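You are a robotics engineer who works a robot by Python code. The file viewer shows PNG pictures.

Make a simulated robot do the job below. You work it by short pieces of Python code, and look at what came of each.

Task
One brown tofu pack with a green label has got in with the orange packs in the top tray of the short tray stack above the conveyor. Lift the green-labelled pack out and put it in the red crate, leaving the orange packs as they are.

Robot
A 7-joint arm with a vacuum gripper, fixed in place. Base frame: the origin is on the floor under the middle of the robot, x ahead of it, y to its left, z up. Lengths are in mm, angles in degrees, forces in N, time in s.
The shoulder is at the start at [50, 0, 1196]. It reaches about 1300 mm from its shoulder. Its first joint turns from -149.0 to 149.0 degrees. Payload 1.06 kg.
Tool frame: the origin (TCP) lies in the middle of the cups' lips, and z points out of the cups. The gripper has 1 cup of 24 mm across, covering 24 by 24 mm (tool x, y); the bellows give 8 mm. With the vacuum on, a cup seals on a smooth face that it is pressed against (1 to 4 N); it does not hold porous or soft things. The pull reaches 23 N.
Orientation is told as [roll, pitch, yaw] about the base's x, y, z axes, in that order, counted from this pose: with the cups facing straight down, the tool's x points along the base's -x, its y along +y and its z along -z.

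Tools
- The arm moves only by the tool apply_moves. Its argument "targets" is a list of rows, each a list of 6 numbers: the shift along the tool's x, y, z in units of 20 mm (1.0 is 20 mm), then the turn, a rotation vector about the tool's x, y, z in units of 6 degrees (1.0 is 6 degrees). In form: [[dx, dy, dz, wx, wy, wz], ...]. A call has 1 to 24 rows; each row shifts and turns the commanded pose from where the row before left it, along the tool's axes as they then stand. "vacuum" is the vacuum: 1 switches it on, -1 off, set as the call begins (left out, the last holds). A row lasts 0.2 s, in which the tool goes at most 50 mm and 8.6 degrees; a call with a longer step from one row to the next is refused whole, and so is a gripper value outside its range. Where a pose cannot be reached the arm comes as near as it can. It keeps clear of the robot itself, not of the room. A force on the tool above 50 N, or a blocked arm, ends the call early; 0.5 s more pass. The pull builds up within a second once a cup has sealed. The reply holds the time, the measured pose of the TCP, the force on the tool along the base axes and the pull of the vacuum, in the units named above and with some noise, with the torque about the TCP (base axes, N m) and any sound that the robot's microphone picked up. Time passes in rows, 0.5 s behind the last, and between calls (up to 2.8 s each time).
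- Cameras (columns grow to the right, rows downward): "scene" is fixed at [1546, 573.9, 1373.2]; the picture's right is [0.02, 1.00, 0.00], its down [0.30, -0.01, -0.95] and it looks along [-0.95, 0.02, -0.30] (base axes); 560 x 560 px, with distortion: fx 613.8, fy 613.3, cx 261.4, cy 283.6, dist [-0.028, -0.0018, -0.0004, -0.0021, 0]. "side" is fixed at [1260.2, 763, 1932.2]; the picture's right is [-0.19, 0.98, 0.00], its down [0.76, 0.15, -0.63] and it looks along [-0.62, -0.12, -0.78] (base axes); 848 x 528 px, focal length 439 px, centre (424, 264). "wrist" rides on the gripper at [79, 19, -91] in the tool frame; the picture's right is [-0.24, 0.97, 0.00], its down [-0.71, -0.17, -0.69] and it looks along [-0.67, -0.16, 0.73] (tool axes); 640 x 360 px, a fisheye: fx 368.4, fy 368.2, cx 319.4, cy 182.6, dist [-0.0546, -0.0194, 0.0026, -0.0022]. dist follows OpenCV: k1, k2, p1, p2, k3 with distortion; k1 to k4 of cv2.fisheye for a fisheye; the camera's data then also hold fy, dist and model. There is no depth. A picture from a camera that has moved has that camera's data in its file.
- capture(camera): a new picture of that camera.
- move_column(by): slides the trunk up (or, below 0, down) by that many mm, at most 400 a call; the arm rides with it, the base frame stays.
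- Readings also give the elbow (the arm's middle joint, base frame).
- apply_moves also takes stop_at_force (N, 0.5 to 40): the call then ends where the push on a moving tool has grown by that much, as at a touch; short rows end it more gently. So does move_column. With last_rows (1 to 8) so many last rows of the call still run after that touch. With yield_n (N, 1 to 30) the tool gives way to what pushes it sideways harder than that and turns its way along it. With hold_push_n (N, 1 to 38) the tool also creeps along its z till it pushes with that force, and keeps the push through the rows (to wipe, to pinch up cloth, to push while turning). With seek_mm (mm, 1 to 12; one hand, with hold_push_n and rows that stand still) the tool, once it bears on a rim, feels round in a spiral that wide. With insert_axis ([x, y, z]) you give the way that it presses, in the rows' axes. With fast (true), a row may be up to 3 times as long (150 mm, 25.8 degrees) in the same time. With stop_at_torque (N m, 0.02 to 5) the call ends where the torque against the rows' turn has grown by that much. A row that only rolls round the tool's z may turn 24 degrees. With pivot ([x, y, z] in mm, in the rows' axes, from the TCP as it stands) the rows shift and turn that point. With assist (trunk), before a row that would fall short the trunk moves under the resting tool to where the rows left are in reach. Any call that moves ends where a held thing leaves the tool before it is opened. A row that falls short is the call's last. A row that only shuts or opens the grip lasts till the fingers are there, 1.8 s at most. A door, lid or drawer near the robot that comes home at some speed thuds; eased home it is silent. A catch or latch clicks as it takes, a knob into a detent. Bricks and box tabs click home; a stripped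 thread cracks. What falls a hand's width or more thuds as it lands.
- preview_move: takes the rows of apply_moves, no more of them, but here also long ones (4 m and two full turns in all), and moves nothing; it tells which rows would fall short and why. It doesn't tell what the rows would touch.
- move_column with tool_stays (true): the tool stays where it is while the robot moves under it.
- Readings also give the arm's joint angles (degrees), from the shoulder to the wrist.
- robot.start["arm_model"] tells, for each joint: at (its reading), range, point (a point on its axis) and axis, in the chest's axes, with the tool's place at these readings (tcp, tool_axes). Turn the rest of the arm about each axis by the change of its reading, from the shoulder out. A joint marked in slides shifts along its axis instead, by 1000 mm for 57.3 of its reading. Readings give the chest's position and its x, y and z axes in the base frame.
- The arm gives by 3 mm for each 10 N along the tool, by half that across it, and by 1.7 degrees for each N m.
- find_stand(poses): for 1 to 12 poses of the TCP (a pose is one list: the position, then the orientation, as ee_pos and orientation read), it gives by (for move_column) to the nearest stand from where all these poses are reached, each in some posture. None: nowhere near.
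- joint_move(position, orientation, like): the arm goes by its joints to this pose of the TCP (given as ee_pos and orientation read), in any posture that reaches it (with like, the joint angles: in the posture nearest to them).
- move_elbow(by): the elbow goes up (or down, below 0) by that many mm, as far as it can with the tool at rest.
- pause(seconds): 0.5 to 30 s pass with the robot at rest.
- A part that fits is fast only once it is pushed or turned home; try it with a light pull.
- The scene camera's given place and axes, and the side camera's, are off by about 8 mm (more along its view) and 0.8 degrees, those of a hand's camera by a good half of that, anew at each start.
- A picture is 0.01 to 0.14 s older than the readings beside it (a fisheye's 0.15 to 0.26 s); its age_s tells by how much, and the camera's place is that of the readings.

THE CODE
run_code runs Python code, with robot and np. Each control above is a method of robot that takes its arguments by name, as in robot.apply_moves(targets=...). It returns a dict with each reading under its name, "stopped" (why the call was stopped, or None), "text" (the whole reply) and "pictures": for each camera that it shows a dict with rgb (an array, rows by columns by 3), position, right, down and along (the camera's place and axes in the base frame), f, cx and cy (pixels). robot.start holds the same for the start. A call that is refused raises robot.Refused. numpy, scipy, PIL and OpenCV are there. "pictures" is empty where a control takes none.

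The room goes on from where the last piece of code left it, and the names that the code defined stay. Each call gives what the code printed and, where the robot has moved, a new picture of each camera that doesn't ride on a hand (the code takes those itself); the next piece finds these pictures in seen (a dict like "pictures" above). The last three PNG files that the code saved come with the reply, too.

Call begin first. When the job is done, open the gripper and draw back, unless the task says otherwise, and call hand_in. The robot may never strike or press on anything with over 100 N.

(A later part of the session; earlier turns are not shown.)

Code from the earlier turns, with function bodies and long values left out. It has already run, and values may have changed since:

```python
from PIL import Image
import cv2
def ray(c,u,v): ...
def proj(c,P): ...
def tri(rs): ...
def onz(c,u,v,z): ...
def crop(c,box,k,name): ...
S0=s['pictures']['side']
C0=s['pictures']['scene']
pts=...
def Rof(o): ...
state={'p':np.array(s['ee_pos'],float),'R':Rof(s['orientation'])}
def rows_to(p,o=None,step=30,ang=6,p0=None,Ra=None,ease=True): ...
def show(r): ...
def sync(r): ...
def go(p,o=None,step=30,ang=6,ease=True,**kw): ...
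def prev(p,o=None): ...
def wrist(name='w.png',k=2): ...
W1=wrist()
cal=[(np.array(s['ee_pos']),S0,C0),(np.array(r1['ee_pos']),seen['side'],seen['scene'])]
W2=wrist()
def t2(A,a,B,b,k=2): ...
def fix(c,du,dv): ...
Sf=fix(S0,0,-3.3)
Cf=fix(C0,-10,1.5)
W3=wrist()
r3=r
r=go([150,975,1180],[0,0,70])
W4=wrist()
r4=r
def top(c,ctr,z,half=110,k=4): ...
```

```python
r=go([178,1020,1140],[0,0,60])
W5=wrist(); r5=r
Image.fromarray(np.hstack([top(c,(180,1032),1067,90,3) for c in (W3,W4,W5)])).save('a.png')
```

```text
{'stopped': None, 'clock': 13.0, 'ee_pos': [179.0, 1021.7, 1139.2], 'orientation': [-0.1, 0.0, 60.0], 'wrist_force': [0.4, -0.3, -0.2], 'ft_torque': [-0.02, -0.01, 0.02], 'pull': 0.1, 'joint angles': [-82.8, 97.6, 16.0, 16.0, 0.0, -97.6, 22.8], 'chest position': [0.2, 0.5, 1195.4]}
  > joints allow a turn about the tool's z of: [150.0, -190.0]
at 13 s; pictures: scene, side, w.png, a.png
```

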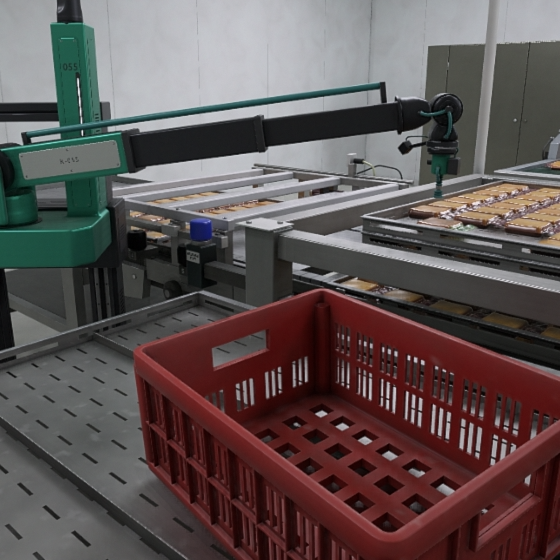

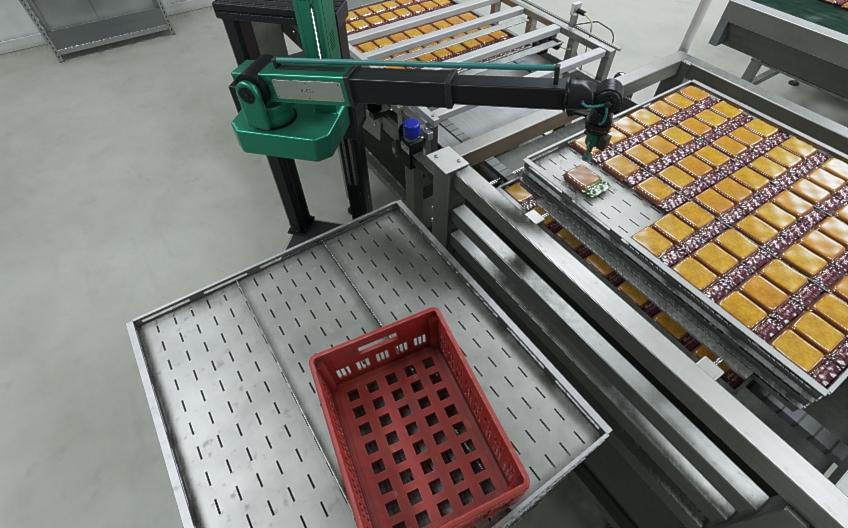

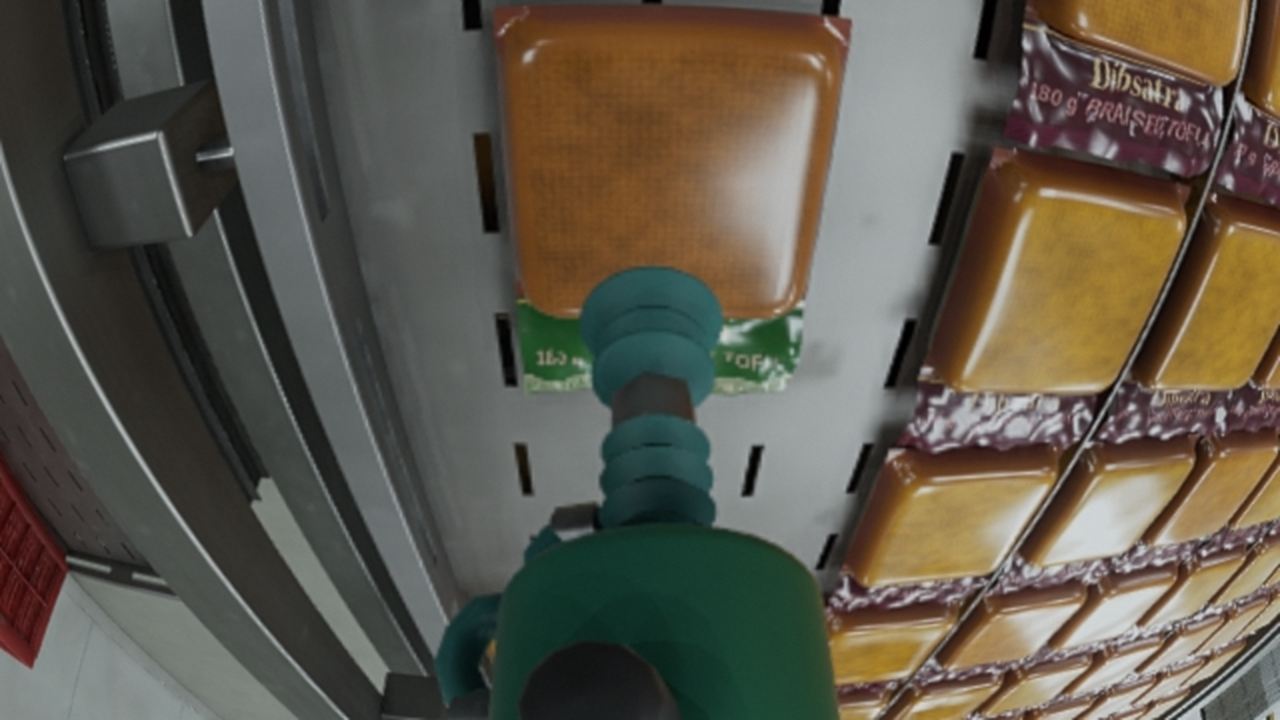

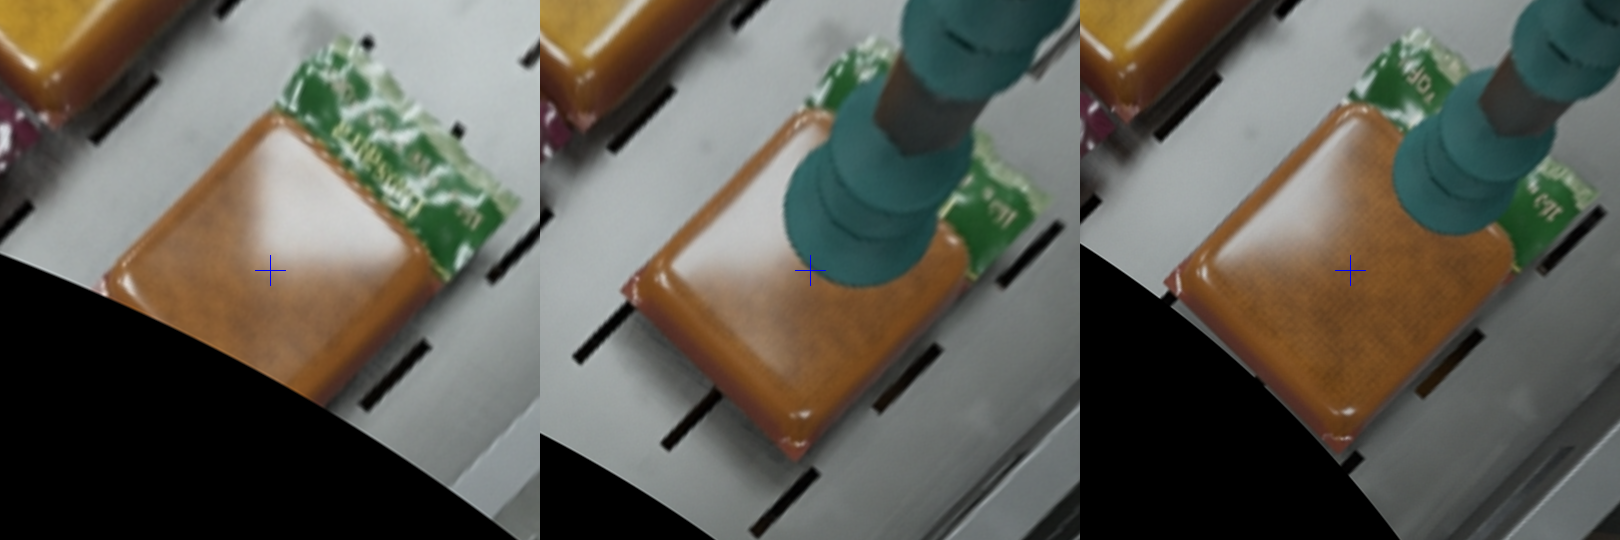

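```python
cal.append((np.array(r5['ee_pos']),seen['side'],seen['scene']))
def armview(c,r,k=3):
    p=np.array(r['ee_pos']);w=p+[0,0,193];sh=np.array([50,0,r['chest position'][2]])
    e=(w-sh);e[2]=0;e/=np.linalg.norm(e)
    gx=np.arange(-300*k,100*k)/k;gz=np.arange(80*k,-230*k,-1)/k
    A,Z=np.meshgrid(gx,gz)
    P=w+A.ravel()[:,None]*e+Z.ravel()[:,None]*np.array([0,0,1.])
    uv=proj(c,P).reshape(*A.shape,2).astype(np.float32)
    a=cv2.remap(np.ascontiguousarray(c['rgb']),uv[...,0],uv[...,1],cv2.INTER_CUBIC)
    a=(255*(a/255.)**.6).astype(np.uint8)
    for x in range(-300,100,50):
        for z in range(-200,80,50):
            cv2.drawMarker(a,((x+300)*k,(80-z)*k),(255,0,0),cv2.MARKER_CROSS,8,1)
    cv2.drawMarker(a,(300*k,(80+193)*k),(255,255,0),cv2.MARKER_CROSS,12,1)
    return a
Image.fromarray(armview(fix(seen['scene'],-10,1.5),r5)).save('a.png')
Image.fromarray(armview(fix(cal[3][2],-10,1.5),r3)).save('b.png')
```

```text
at 13 s; pictures: a.png, b.png
```

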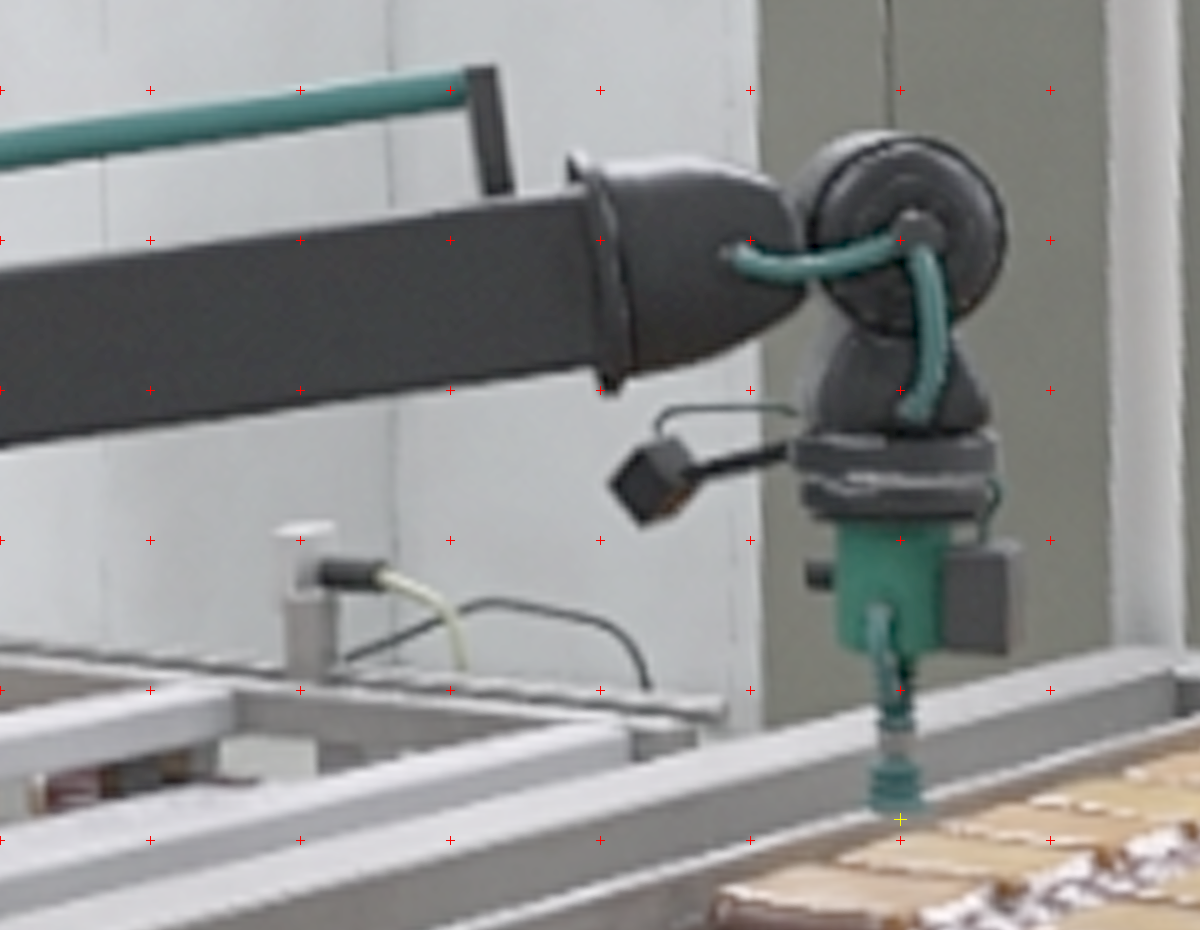

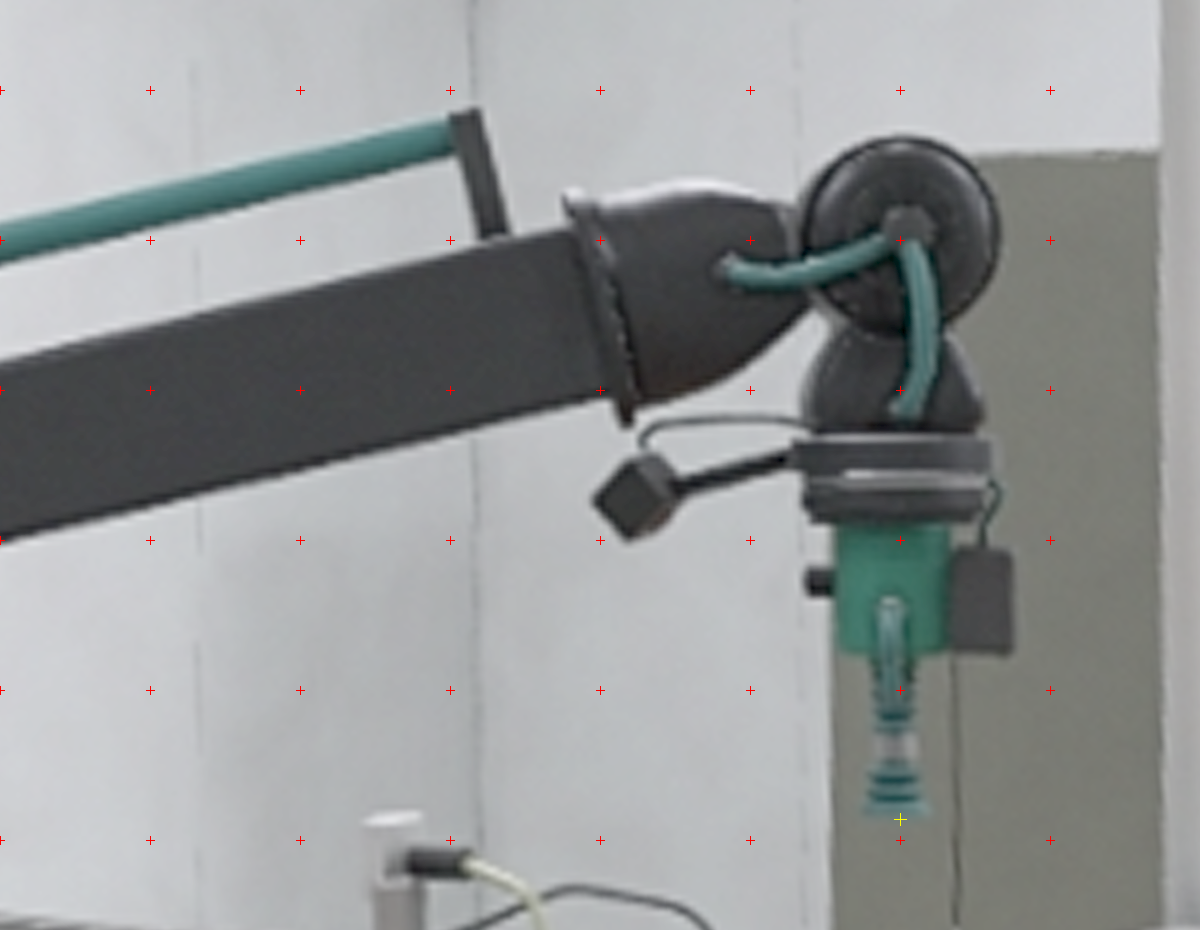

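```python
r=go([178.5,1032,1090],[0,0,60],step=15)
r=robot.apply_moves(targets=[[0,0,0.075,0,0,0]]*24,stop_at_force=2.5);show(r);sync(r)
W6=wrist()
```

```text
{'stopped': None, 'clock': 14.6, 'ee_pos': [177.3, 1033.1, 1091.2], 'orientation': [-0.1, 0.0, 60.2], 'wrist_force': [0.2, 0.3, 0.3], 'ft_torque': [0.01, 0.03, -0.01], 'pull': 0.0, 'joint angles': [-82.9, 94.8, 16.2, 16.2, 0.0, -94.8, 22.8], 'chest position': [0.3, 0.5, 1195.4]}
  > joints allow a turn about the tool's z of: [150.0, -190.0]
{'stopped': "stopped in row 9: the force on the tool changed by as much as was asked; the commanded pose now lies on the row's line, as far along as the tool got", 'clock': 17.0, 'ee_pos': [178.3, 1033.9, 1081.5], 'orientation': [-0.1, 0.0, 60.2], 'wrist_force': [-0.1, 0.5, 2.1], 'ft_torque': [0.03, -0.02, -0.02], 'pull': 0.0, 'joint angles': [-82.9, 94.3, 16.2, 16.2, 0.0, -94.3, 22.8], 'chest position': [0.2, 0.2, 1195.4]}
  > joints allow a turn about the tool's z of: [150.0, -190.0]
  > stopped in row 9: the force on the tool changed by as much as was asked; the commanded pose now lies on the row's line, as far along as the tool got
at 17 s; pictures: scene, side, w.png
```

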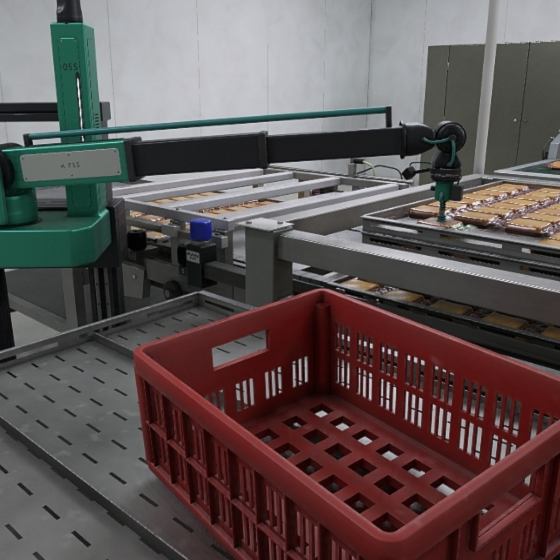

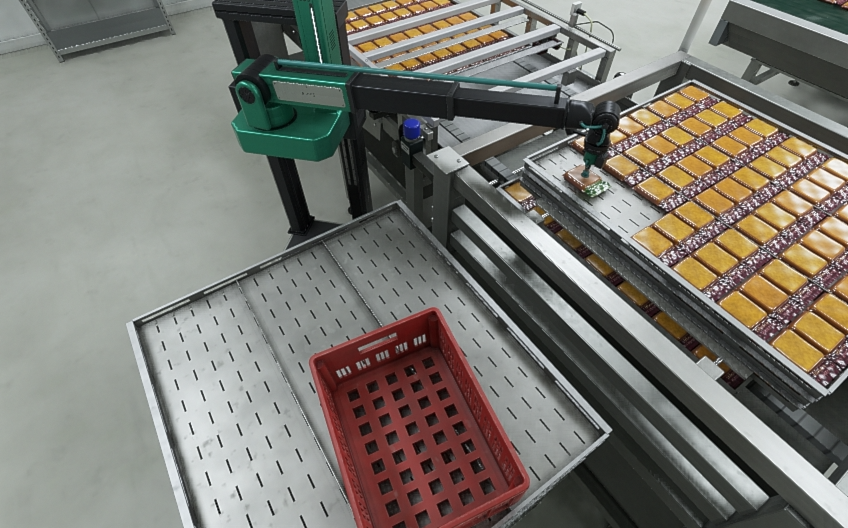

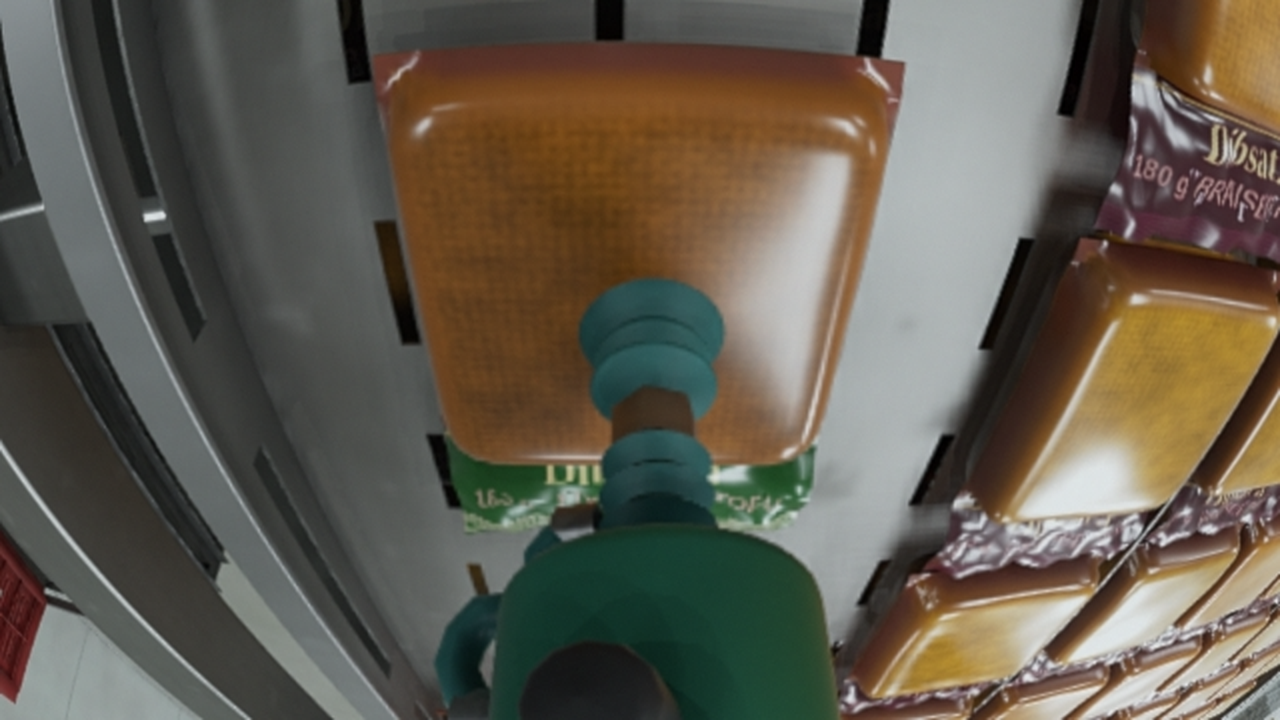

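```python
r6=r
Image.fromarray(np.hstack([top(c,(178.3,1033.9),1084,80,3) for c in (W4,W5,W6)])).save('a.png')
for k,a,b in [('nearL',(494,9),(374,56)),('nearR',(852,19),(905,63)),('labelL0',(517,301),(447,436)),('labelR0',(804,303),(817,446)),('slotB1',(490,232),(410,344)),('slotC0',(957,153),(1024,238))]:
    print(k,*t2(W5,a,W6,b))
```

```text
nearL [ 175.8  971.1 1068.2] [0.2 0.2]
nearR [ 117.7 1027.6 1068.5] [0.3 0.3]
labelL0 [ 234.  1030.6 1070.4] [0.3 0.3]
labelR0 [ 173.8 1079.8 1078.3] [0.4 0.4]
slotB1 [ 230.  1014.4 1057. ] [0.3 0.3]
slotC0 [ 115.5 1085.6 1052.9] [0.4 0.4]
at 17 s; pictures: a.png
```

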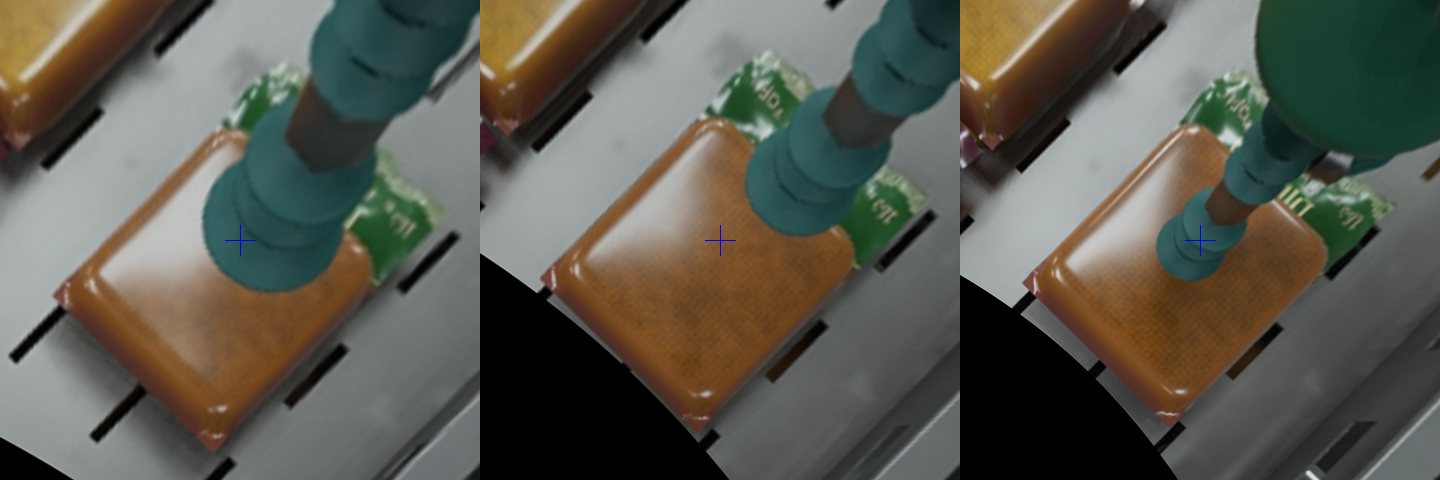

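```python
r=robot.apply_moves(targets=[[0,0,0.03,0,0,0]]+[[0]*6]*6,vacuum=1);show(r);sync(r)
if r['pull']>10:
    p=state['p'].copy()
    r=go(p+[0,0,30],None,step=5)
    r=robot.pause(seconds=1);show(r)
W7=wrist()
```

```text
{'stopped': None, 'clock': 18.9, 'ee_pos': [178.2, 1033.9, 1081.1], 'orientation': [-0.1, 0.0, 60.2], 'wrist_force': [0.3, 0.5, 1.9], 'ft_torque': [0.01, 0.0, 0.02], 'pull': 23.3, 'joint angles': [-82.9, 94.3, 16.2, 16.2, 0.0, -94.3, 22.8], 'chest position': [0.2, 0.1, 1195.4]}
  > mean force: [0.43, 0.45, 1.85]
  > joints allow a turn about the tool's z of: [150.0, -190.0]
{'stopped': None, 'clock': 21.0, 'ee_pos': [177.2, 1033.1, 1109.5], 'orientation': [-0.1, 0.0, 60.2], 'wrist_force': [-0.6, -0.1, -2.7], 'ft_torque': [0.0, -0.02, -0.02], 'pull': 23.0, 'joint angles': [-82.9, 95.9, 16.2, 16.2, 0.0, -95.9, 22.8], 'chest position': [0.2, 0.5, 1195.4]}
  > joints allow a turn about the tool's z of: [150.0, -190.0]
{'stopped': None, 'clock': 22.0, 'ee_pos': [177.2, 1033.3, 1109.4], 'orientation': [-0.1, 0.0, 60.2], 'wrist_force': [-0.7, 0.8, -1.6], 'ft_torque': [0.02, -0.04, 0.01], 'pull': 22.9, 'joint angles': [-82.9, 95.9, 16.2, 16.2, 0.0, -95.9, 22.8], 'chest position': [0.3, 0.5, 1195.4]}
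  > mean force: [-0.12, -0.02, -1.99]
at 22 s; pictures: scene, side, w.png
```

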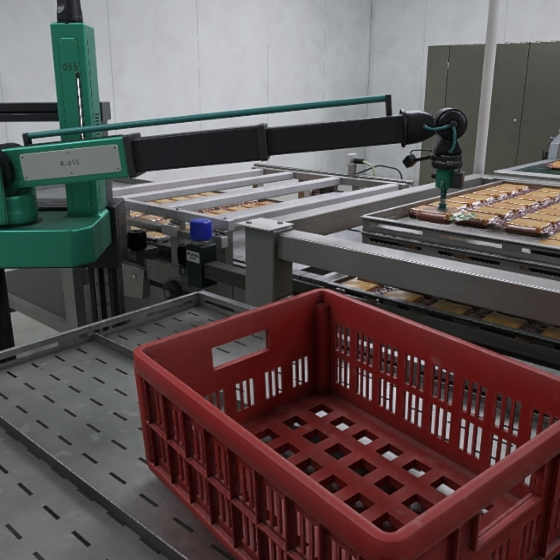

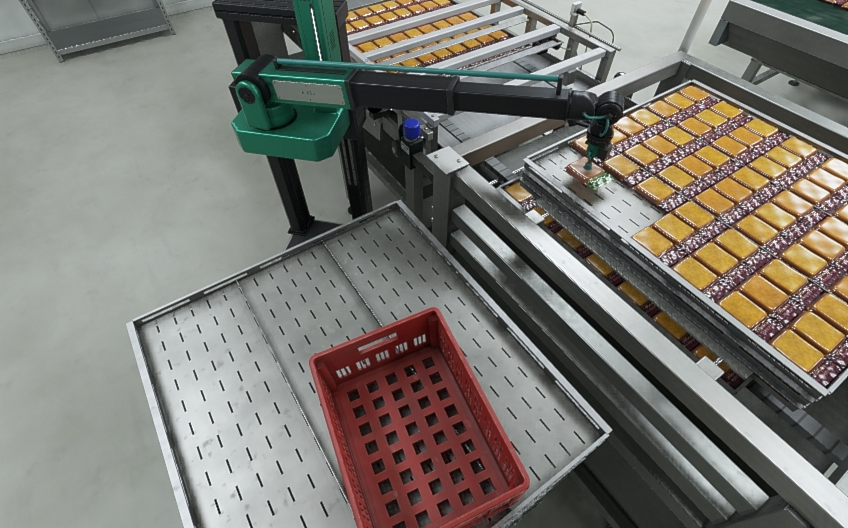

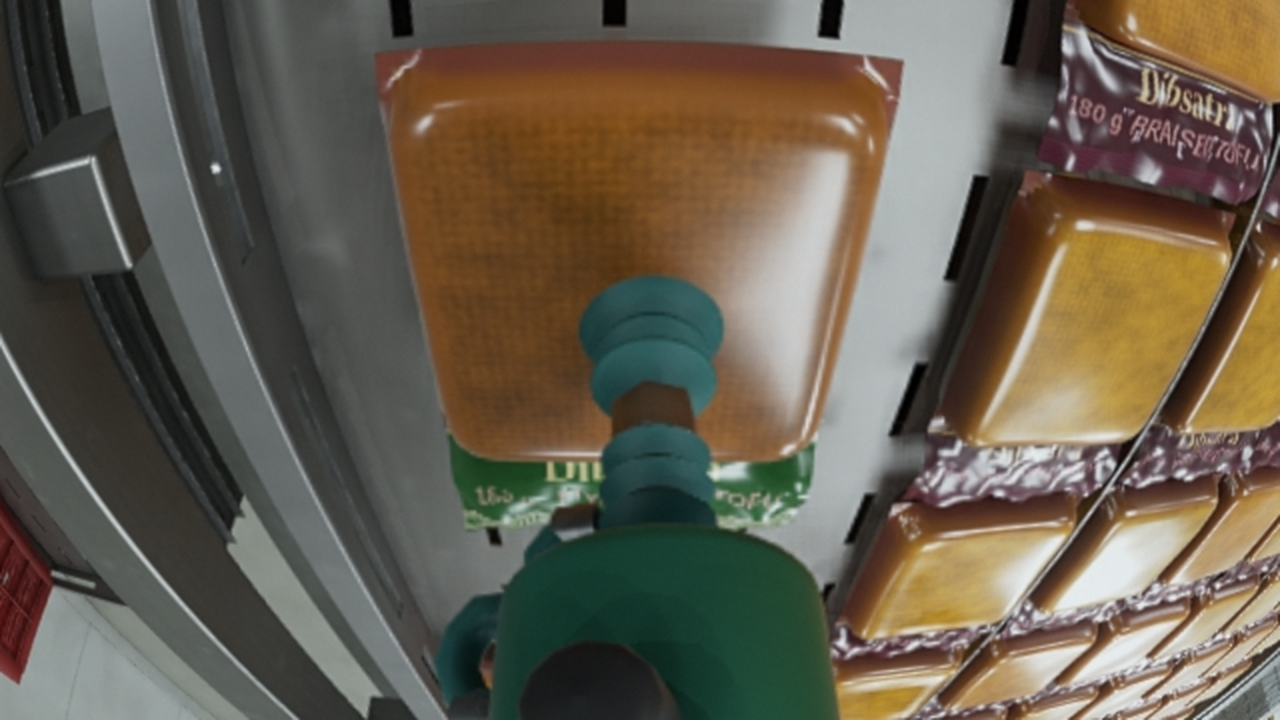

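```python
r=go([177,1033,1195],[0,0,60],step=12)
prev([908,650,1195],[0,0,140])
if r['pull']>15:
    r=go([560,850,1195],[0,0,100],step=22,ang=4)
if r['pull']>15:
    r=go([908,650,1195],[0,0,140],step=22,ang=4)
W8=wrist();r8=r
```

```text
{'stopped': None, 'clock': 24.0, 'ee_pos': [176.1, 1032.4, 1191.4], 'orientation': [-0.1, 0.0, 60.2], 'wrist_force': [-0.4, 0.9, -2.5], 'ft_torque': [-0.01, -0.01, 0.0], 'pull': 22.8, 'joint angles': [-83.0, 100.4, 16.5, 16.5, 0.0, -100.4, 22.9], 'chest position': [0.2, 0.5, 1195.4]}
  > joints allow a turn about the tool's z of: [150.0, -190.0]
every row is in reach
{'stopped': None, 'clock': 28.9, 'ee_pos': [560.0, 848.4, 1191.8], 'orientation': [0.2, -0.2, 99.6], 'wrist_force': [-0.6, 0.0, -2.2], 'ft_torque': [0.02, 0.05, -0.04], 'pull': 22.9, 'joint angles': [-58.9, 100.9, 15.1, 15.1, 0.3, -100.8, -40.7], 'chest position': [0.3, 0.5, 1195.4]}
  > joints allow a turn about the tool's z of: [210.0, -130.0]
{'stopped': None, 'clock': 33.5, 'ee_pos': [908.0, 649.4, 1193.0], 'orientation': [-0.1, -0.2, 139.9], 'wrist_force': [0.5, -1.0, -3.0], 'ft_torque': [0.0, 0.0, 0.02], 'pull': 23.3, 'joint angles': [-37.0, 100.0, 17.5, 17.5, 0.2, -100.0, -102.8], 'chest position': [0.4, 0.4, 1195.4]}
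  > joints allow a turn about the tool's z of: [270.0, -70.0]
at 34 s; pictures: scene, side, w.png
```

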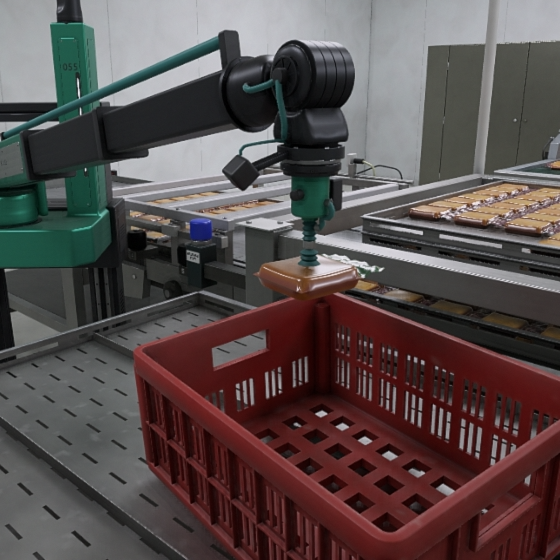

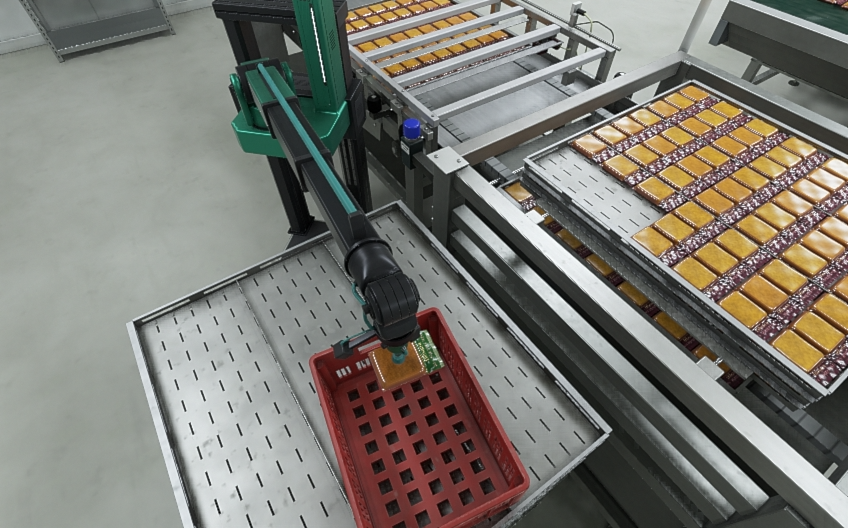

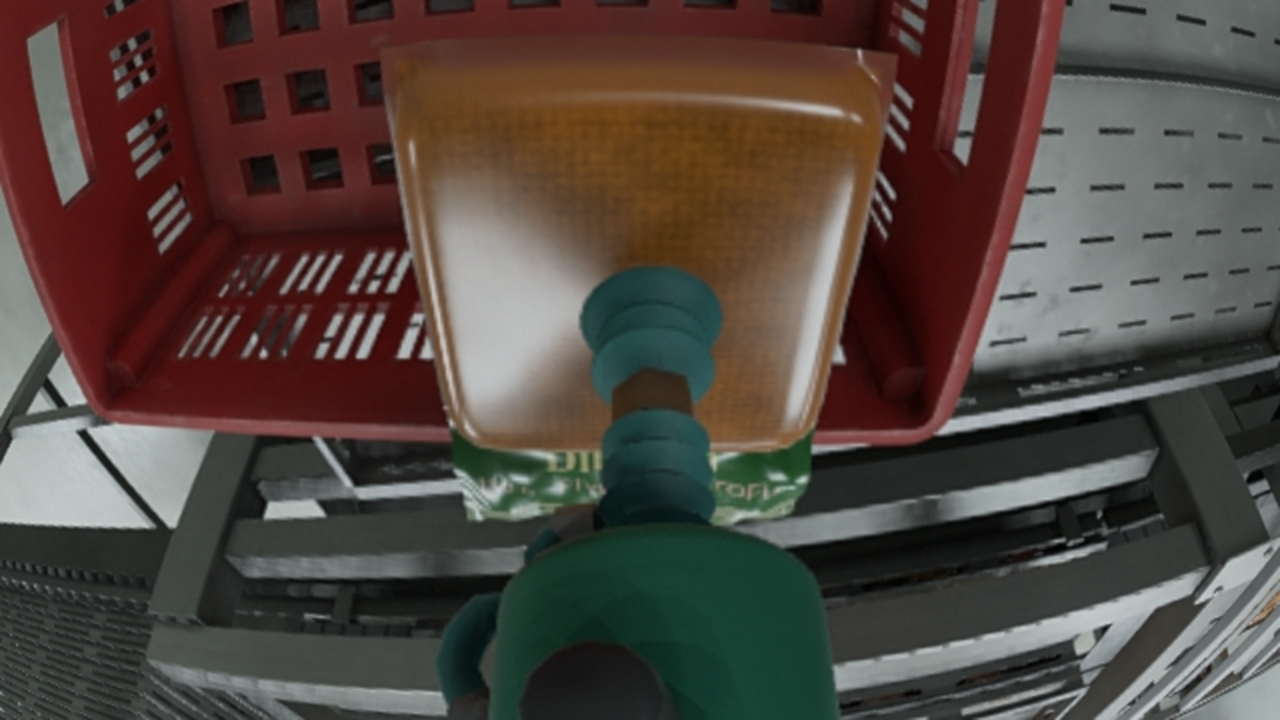

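```python
S8=fix(seen['side'],0,-3.3);C8=fix(seen['scene'],-10,1.5)
def rr(c,a,k=2): return ray(c,(a[0]+.5)/k-.5,(a[1]+.5)/k-.5)
print('FR',tri([rr(W1,(993,112)),rr(W2,(627,110)),rr(W8,(935,432))]))
print('farR',tri([rr(W1,(953,548)),rr(W2,(838,583)),rr(W8,(103,416))]))
print('FR f',tri([rr(Sf,(873,619)),rr(Cf,(645,581)),rr(W8,(935,432))]))
print('farR f',tri([rr(Sf,(1055,968)),rr(W1,(953,548)),rr(W8,(103,416))]))
print('FL f',tri([rr(Sf,(623,720)),rr(Cf,(273,702)),rr(W1,(422,212))]))
# floor holes: far right hole
print('hole farR',tri([rr(Sf,(974,972)),rr(W1,(872,385)),rr(W8,(260,174))]))
print('hole nearR',tri([rr(Sf,(856,725)),rr(Cf,(643,822))]))
print('cup',proj(S8,r8['ee_pos']),proj(C8,r8['ee_pos']))
Image.fromarray(np.hstack([top(c,(930,660),1095,280,1) for c in (Sf,Cf,W8)])).save('a.png')
Image.fromarray(np.hstack([top(c,(930,660),935,280,1) for c in (Sf,Cf,W8)])).save('b.png')
crop(C8,(200,120,400,320),5,'c.png')
```

```text
FR (array([ 731.36634728,  689.09996713, 1092.02872045]), [np.float64(1.3367964219276471), np.float64(3.9673514917991324), np.float64(4.1541464315298)])
farR (array([1046.69859927,  911.91393885, 1091.04011502]), [np.float64(1.630154689406502), np.float64(2.005340873126572), np.float64(2.7068991686530883)])
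FR f (array([ 733.35502392,  687.34721027, 1100.2465684 ]), [np.float64(3.1451226263311827), np.float64(4.787187576628027), np.float64(6.483889221324106)])
farR f (array([1047.96960089,  910.09969196, 1091.60150381]), [np.float64(4.81756091186459), np.float64(3.6910347978790856), np.float64(2.721376462491444)])
FL f (array([ 895.00756138,  454.71941357, 1085.87176572]), [np.float64(1.627450100425784), np.float64(0.96219951583352), np.float64(2.407853444865221)])
hole farR (array([1031.90368689,  853.0560586 ,  933.37730799]), [np.float64(1.5230571267303108), np.float64(2.5181407448480377), np.float64(2.895743816275934)])
hole nearR (array([790.13204154, 684.07050728, 947.72638707]), [np.float64(1.456090871134759), np.float64(1.4560908711348244)])
cup [[399.09259932 357.79905129]] [[309.93602801 263.73998958]]
at 34 s; pictures: a.png, b.png, c.png
```

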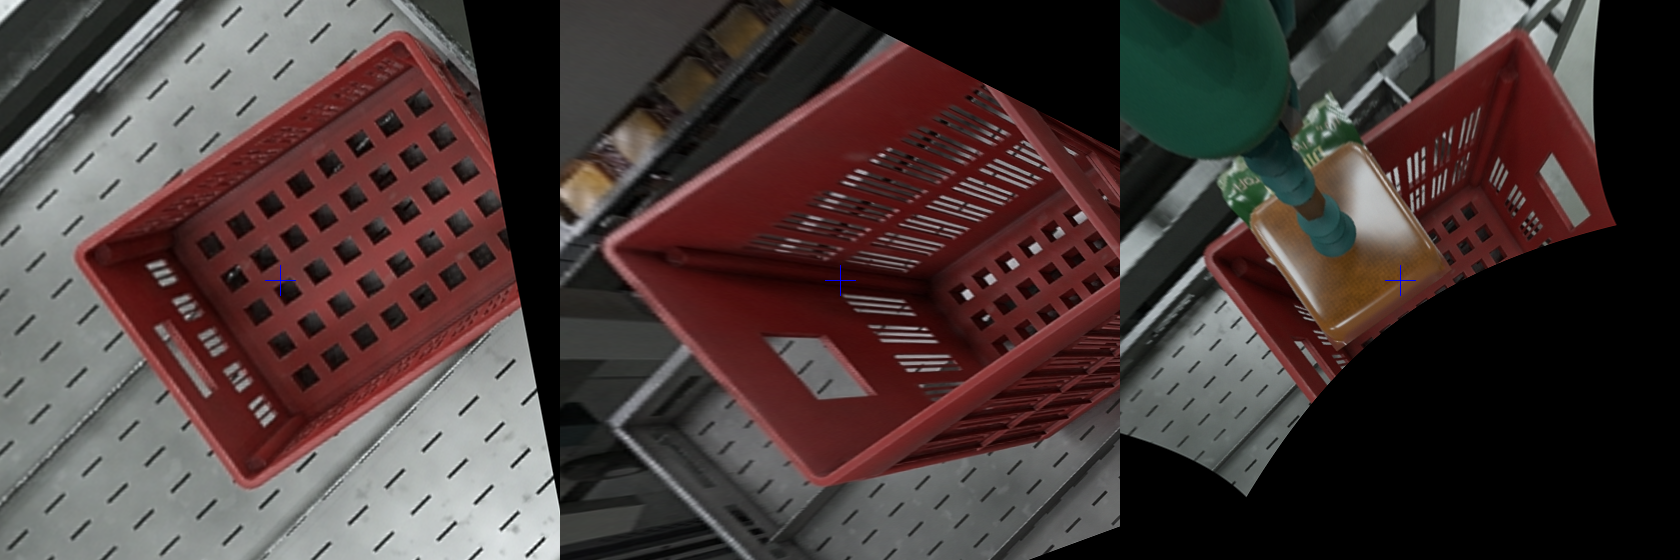

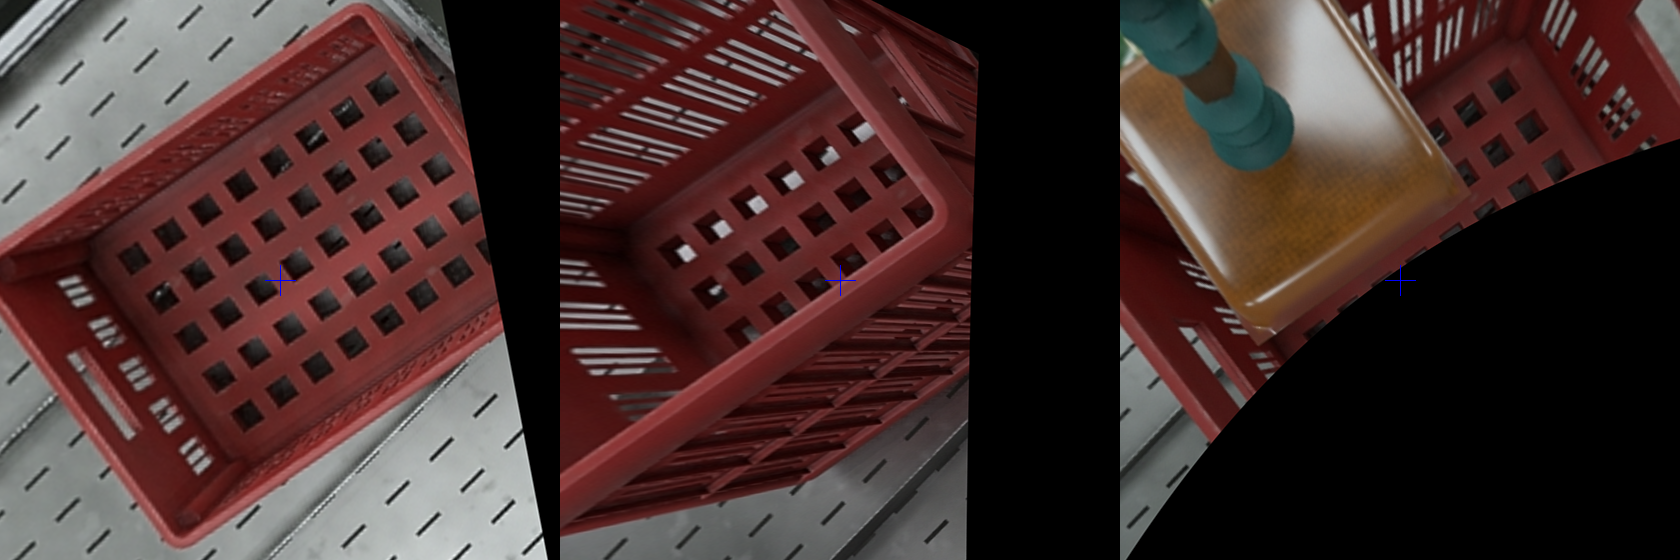

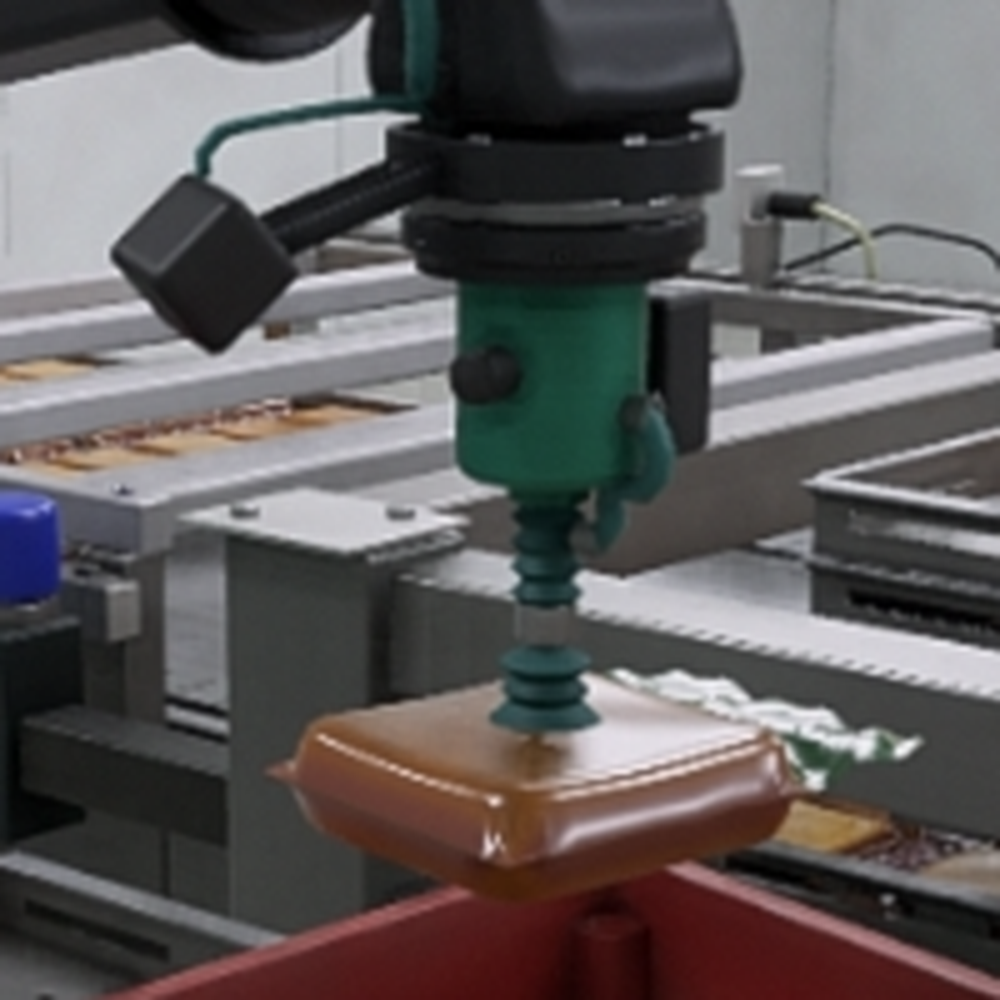

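```python
prev([917,656,950],[0,0,140])
r=go([917,656,1150],[0,0,140],step=12)
r=go([917,656,1010],[0,0,140],step=6,ease=False,stop_at_force=4)
W9=wrist();r9=r
```

```text
every row is in reach
{'stopped': None, 'clock': 35.2, 'ee_pos': [916.1, 654.1, 1146.7], 'orientation': [-0.1, -0.2, 139.8], 'wrist_force': [-0.3, 0.4, -2.3], 'ft_torque': [-0.03, 0.02, 0.01], 'pull': 23.3, 'joint angles': [-37.0, 97.6, 17.6, 17.6, 0.2, -97.6, -102.8], 'chest position': [0.3, 0.4, 1195.4]}
  > joints allow a turn about the tool's z of: [270.0, -70.0]
{'stopped': None, 'clock': 41.1, 'ee_pos': [917.5, 654.7, 1008.4], 'orientation': [-0.1, -0.2, 139.8], 'wrist_force': [0.0, 1.0, -2.4], 'ft_torque': [0.0, -0.04, 0.01], 'pull': 23.1, 'joint angles': [-37.0, 90.3, 17.3, 17.3, 0.2, -90.3, -102.8], 'chest position': [0.4, 0.4, 1195.4]}
  > joints allow a turn about the tool's z of: [270.0, -70.0]
at 41 s; pictures: scene, side, w.png
```

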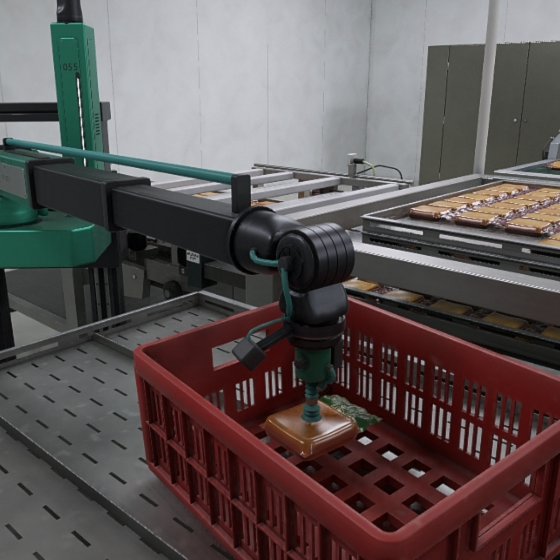

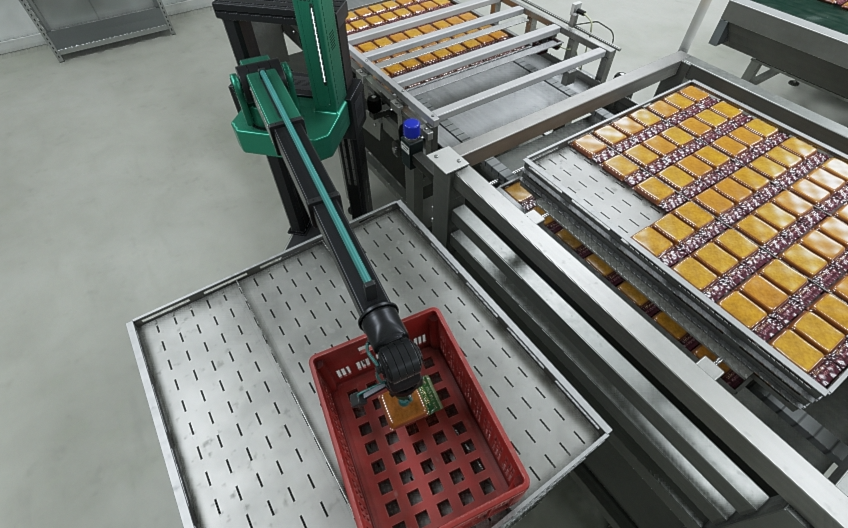

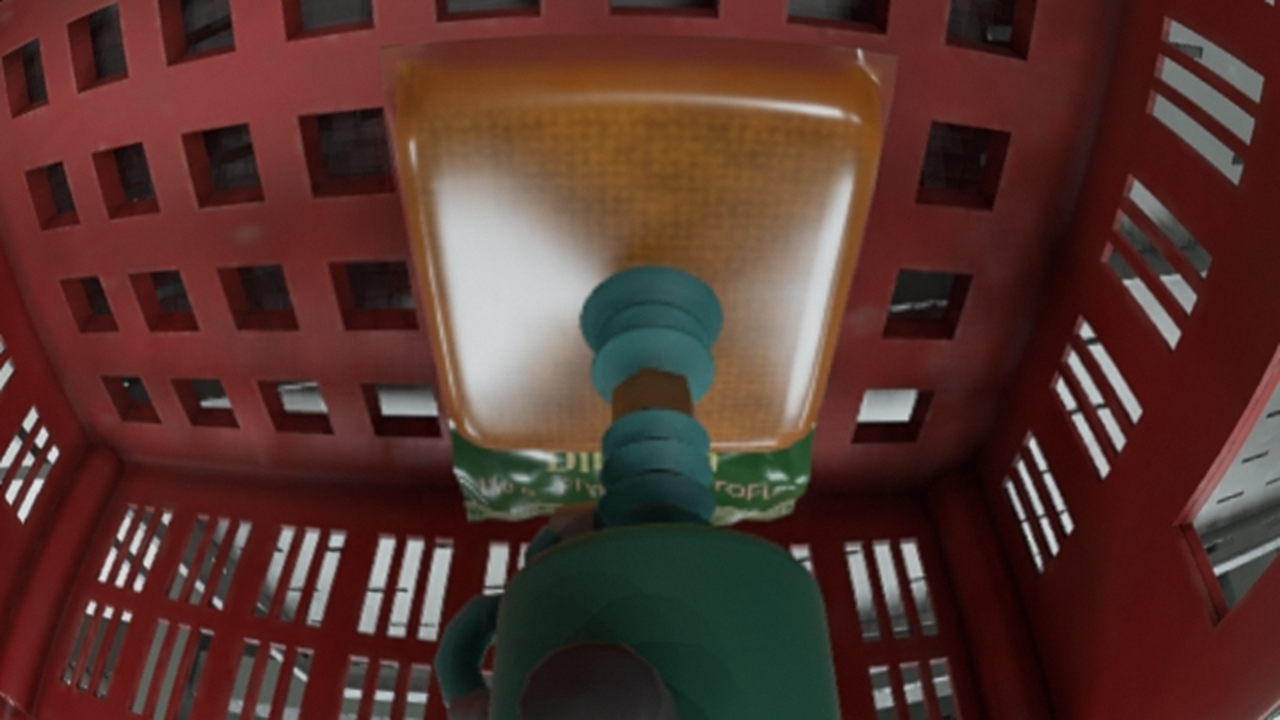

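```python
r=robot.apply_moves(targets=[[0,0,0.2,0,0,0]]*6+[[0,0,0.1,0,0,0]]*17,stop_at_force=2.5);show(r);sync(r)
r=robot.pause(seconds=0.8);show(r)
W10=wrist()
```

```text
{'stopped': "stopped in row 18: the force on the tool changed by as much as was asked; the commanded pose now lies on the row's line, as far along as the tool got", 'clock': 45.1, 'ee_pos': [916.2, 652.6, 965.4], 'orientation': [0.0, -0.3, 139.8], 'wrist_force': [0.6, -0.4, -1.3], 'ft_torque': [0.02, 0.02, 0.01], 'pull': 23.4, 'joint angles': [-37.0, 88.1, 17.4, 17.4, 0.3, -88.1, -102.9], 'chest position': [0.3, 0.3, 1195.4]}
  > joints allow a turn about the tool's z of: [270.0, -70.0]
  > stopped in row 18: the force on the tool changed by as much as was asked; the commanded pose now lies on the row's line, as far along as the tool got
{'stopped': None, 'clock': 46.0, 'ee_pos': [916.2, 652.6, 965.5], 'orientation': [0.0, -0.3, 139.9], 'wrist_force': [0.0, -0.1, -0.4], 'ft_torque': [0.0, 0.07, -0.01], 'pull': 22.7, 'joint angles': [-37.0, 88.1, 17.4, 17.4, 0.3, -88.1, -102.9], 'chest position': [0.3, 0.3, 1195.4]}
  > mean force: [0.0, -0.27, -1.21]
at 46 s; pictures: scene, side, w.png
```

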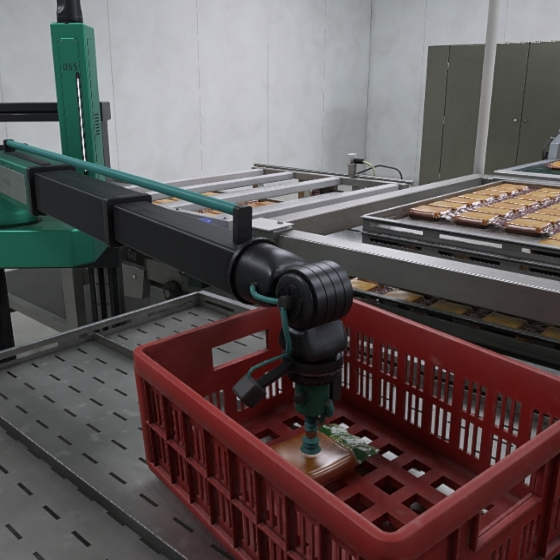

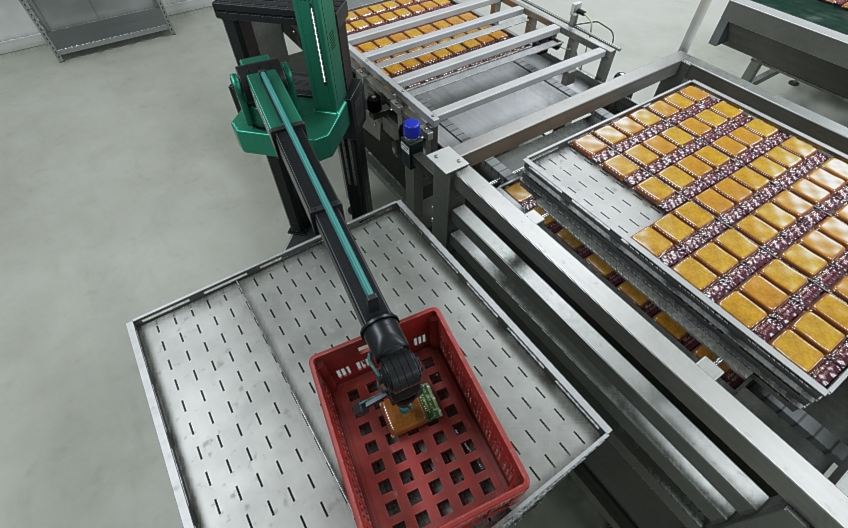

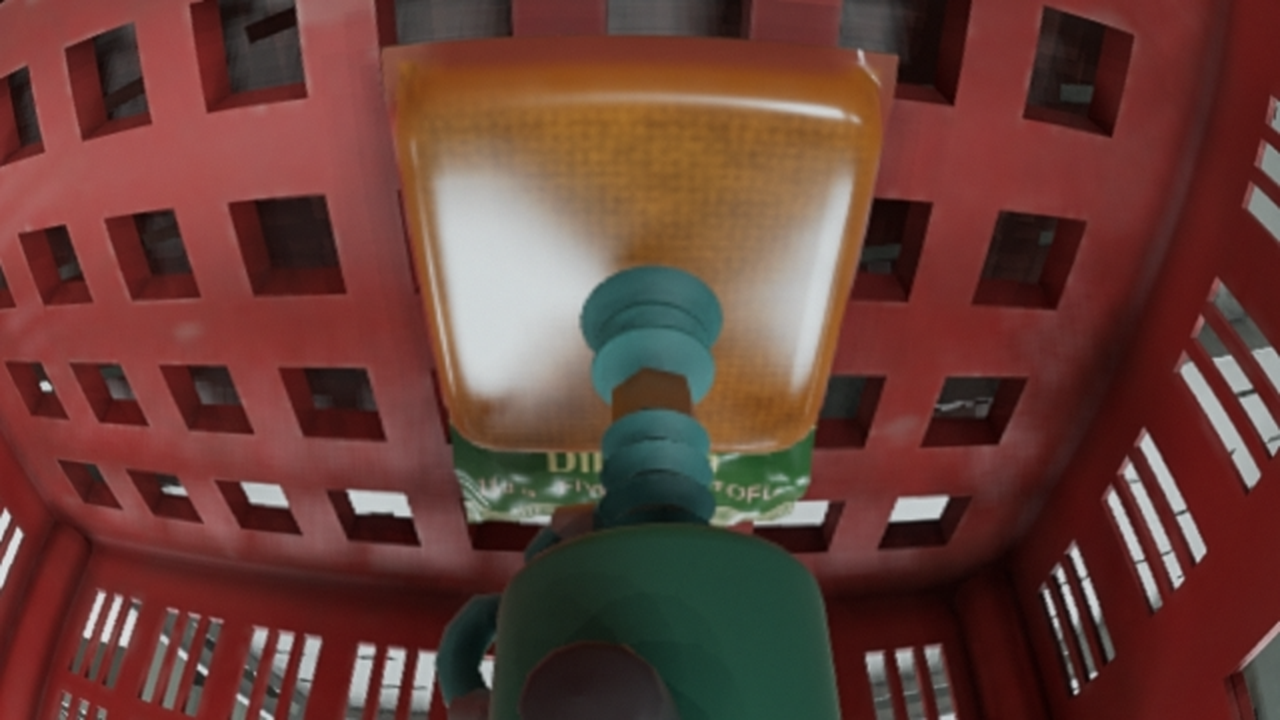

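```python
r=robot.apply_moves(targets=[[0,0,0.025,0,0,0]]*3+[[0]*6]*5);show(r);sync(r)
```

```text
{'stopped': None, 'clock': 47.6, 'ee_pos': [916.3, 652.6, 966.3], 'orientation': [0.0, -0.4, 139.8], 'wrist_force': [0.7, 0.1, 0.8], 'ft_torque': [0.01, 0.1, 0.0], 'pull': 23.2, 'joint angles': [-36.9, 88.0, 17.4, 17.4, 0.4, -88.1, -102.9], 'chest position': [0.2, 0.2, 1195.4]}
  > mean force: [1.03, 0.17, 1.07]
  > joints allow a turn about the tool's z of: [270.0, -70.0]
at 48 s; pictures: scene, side
```

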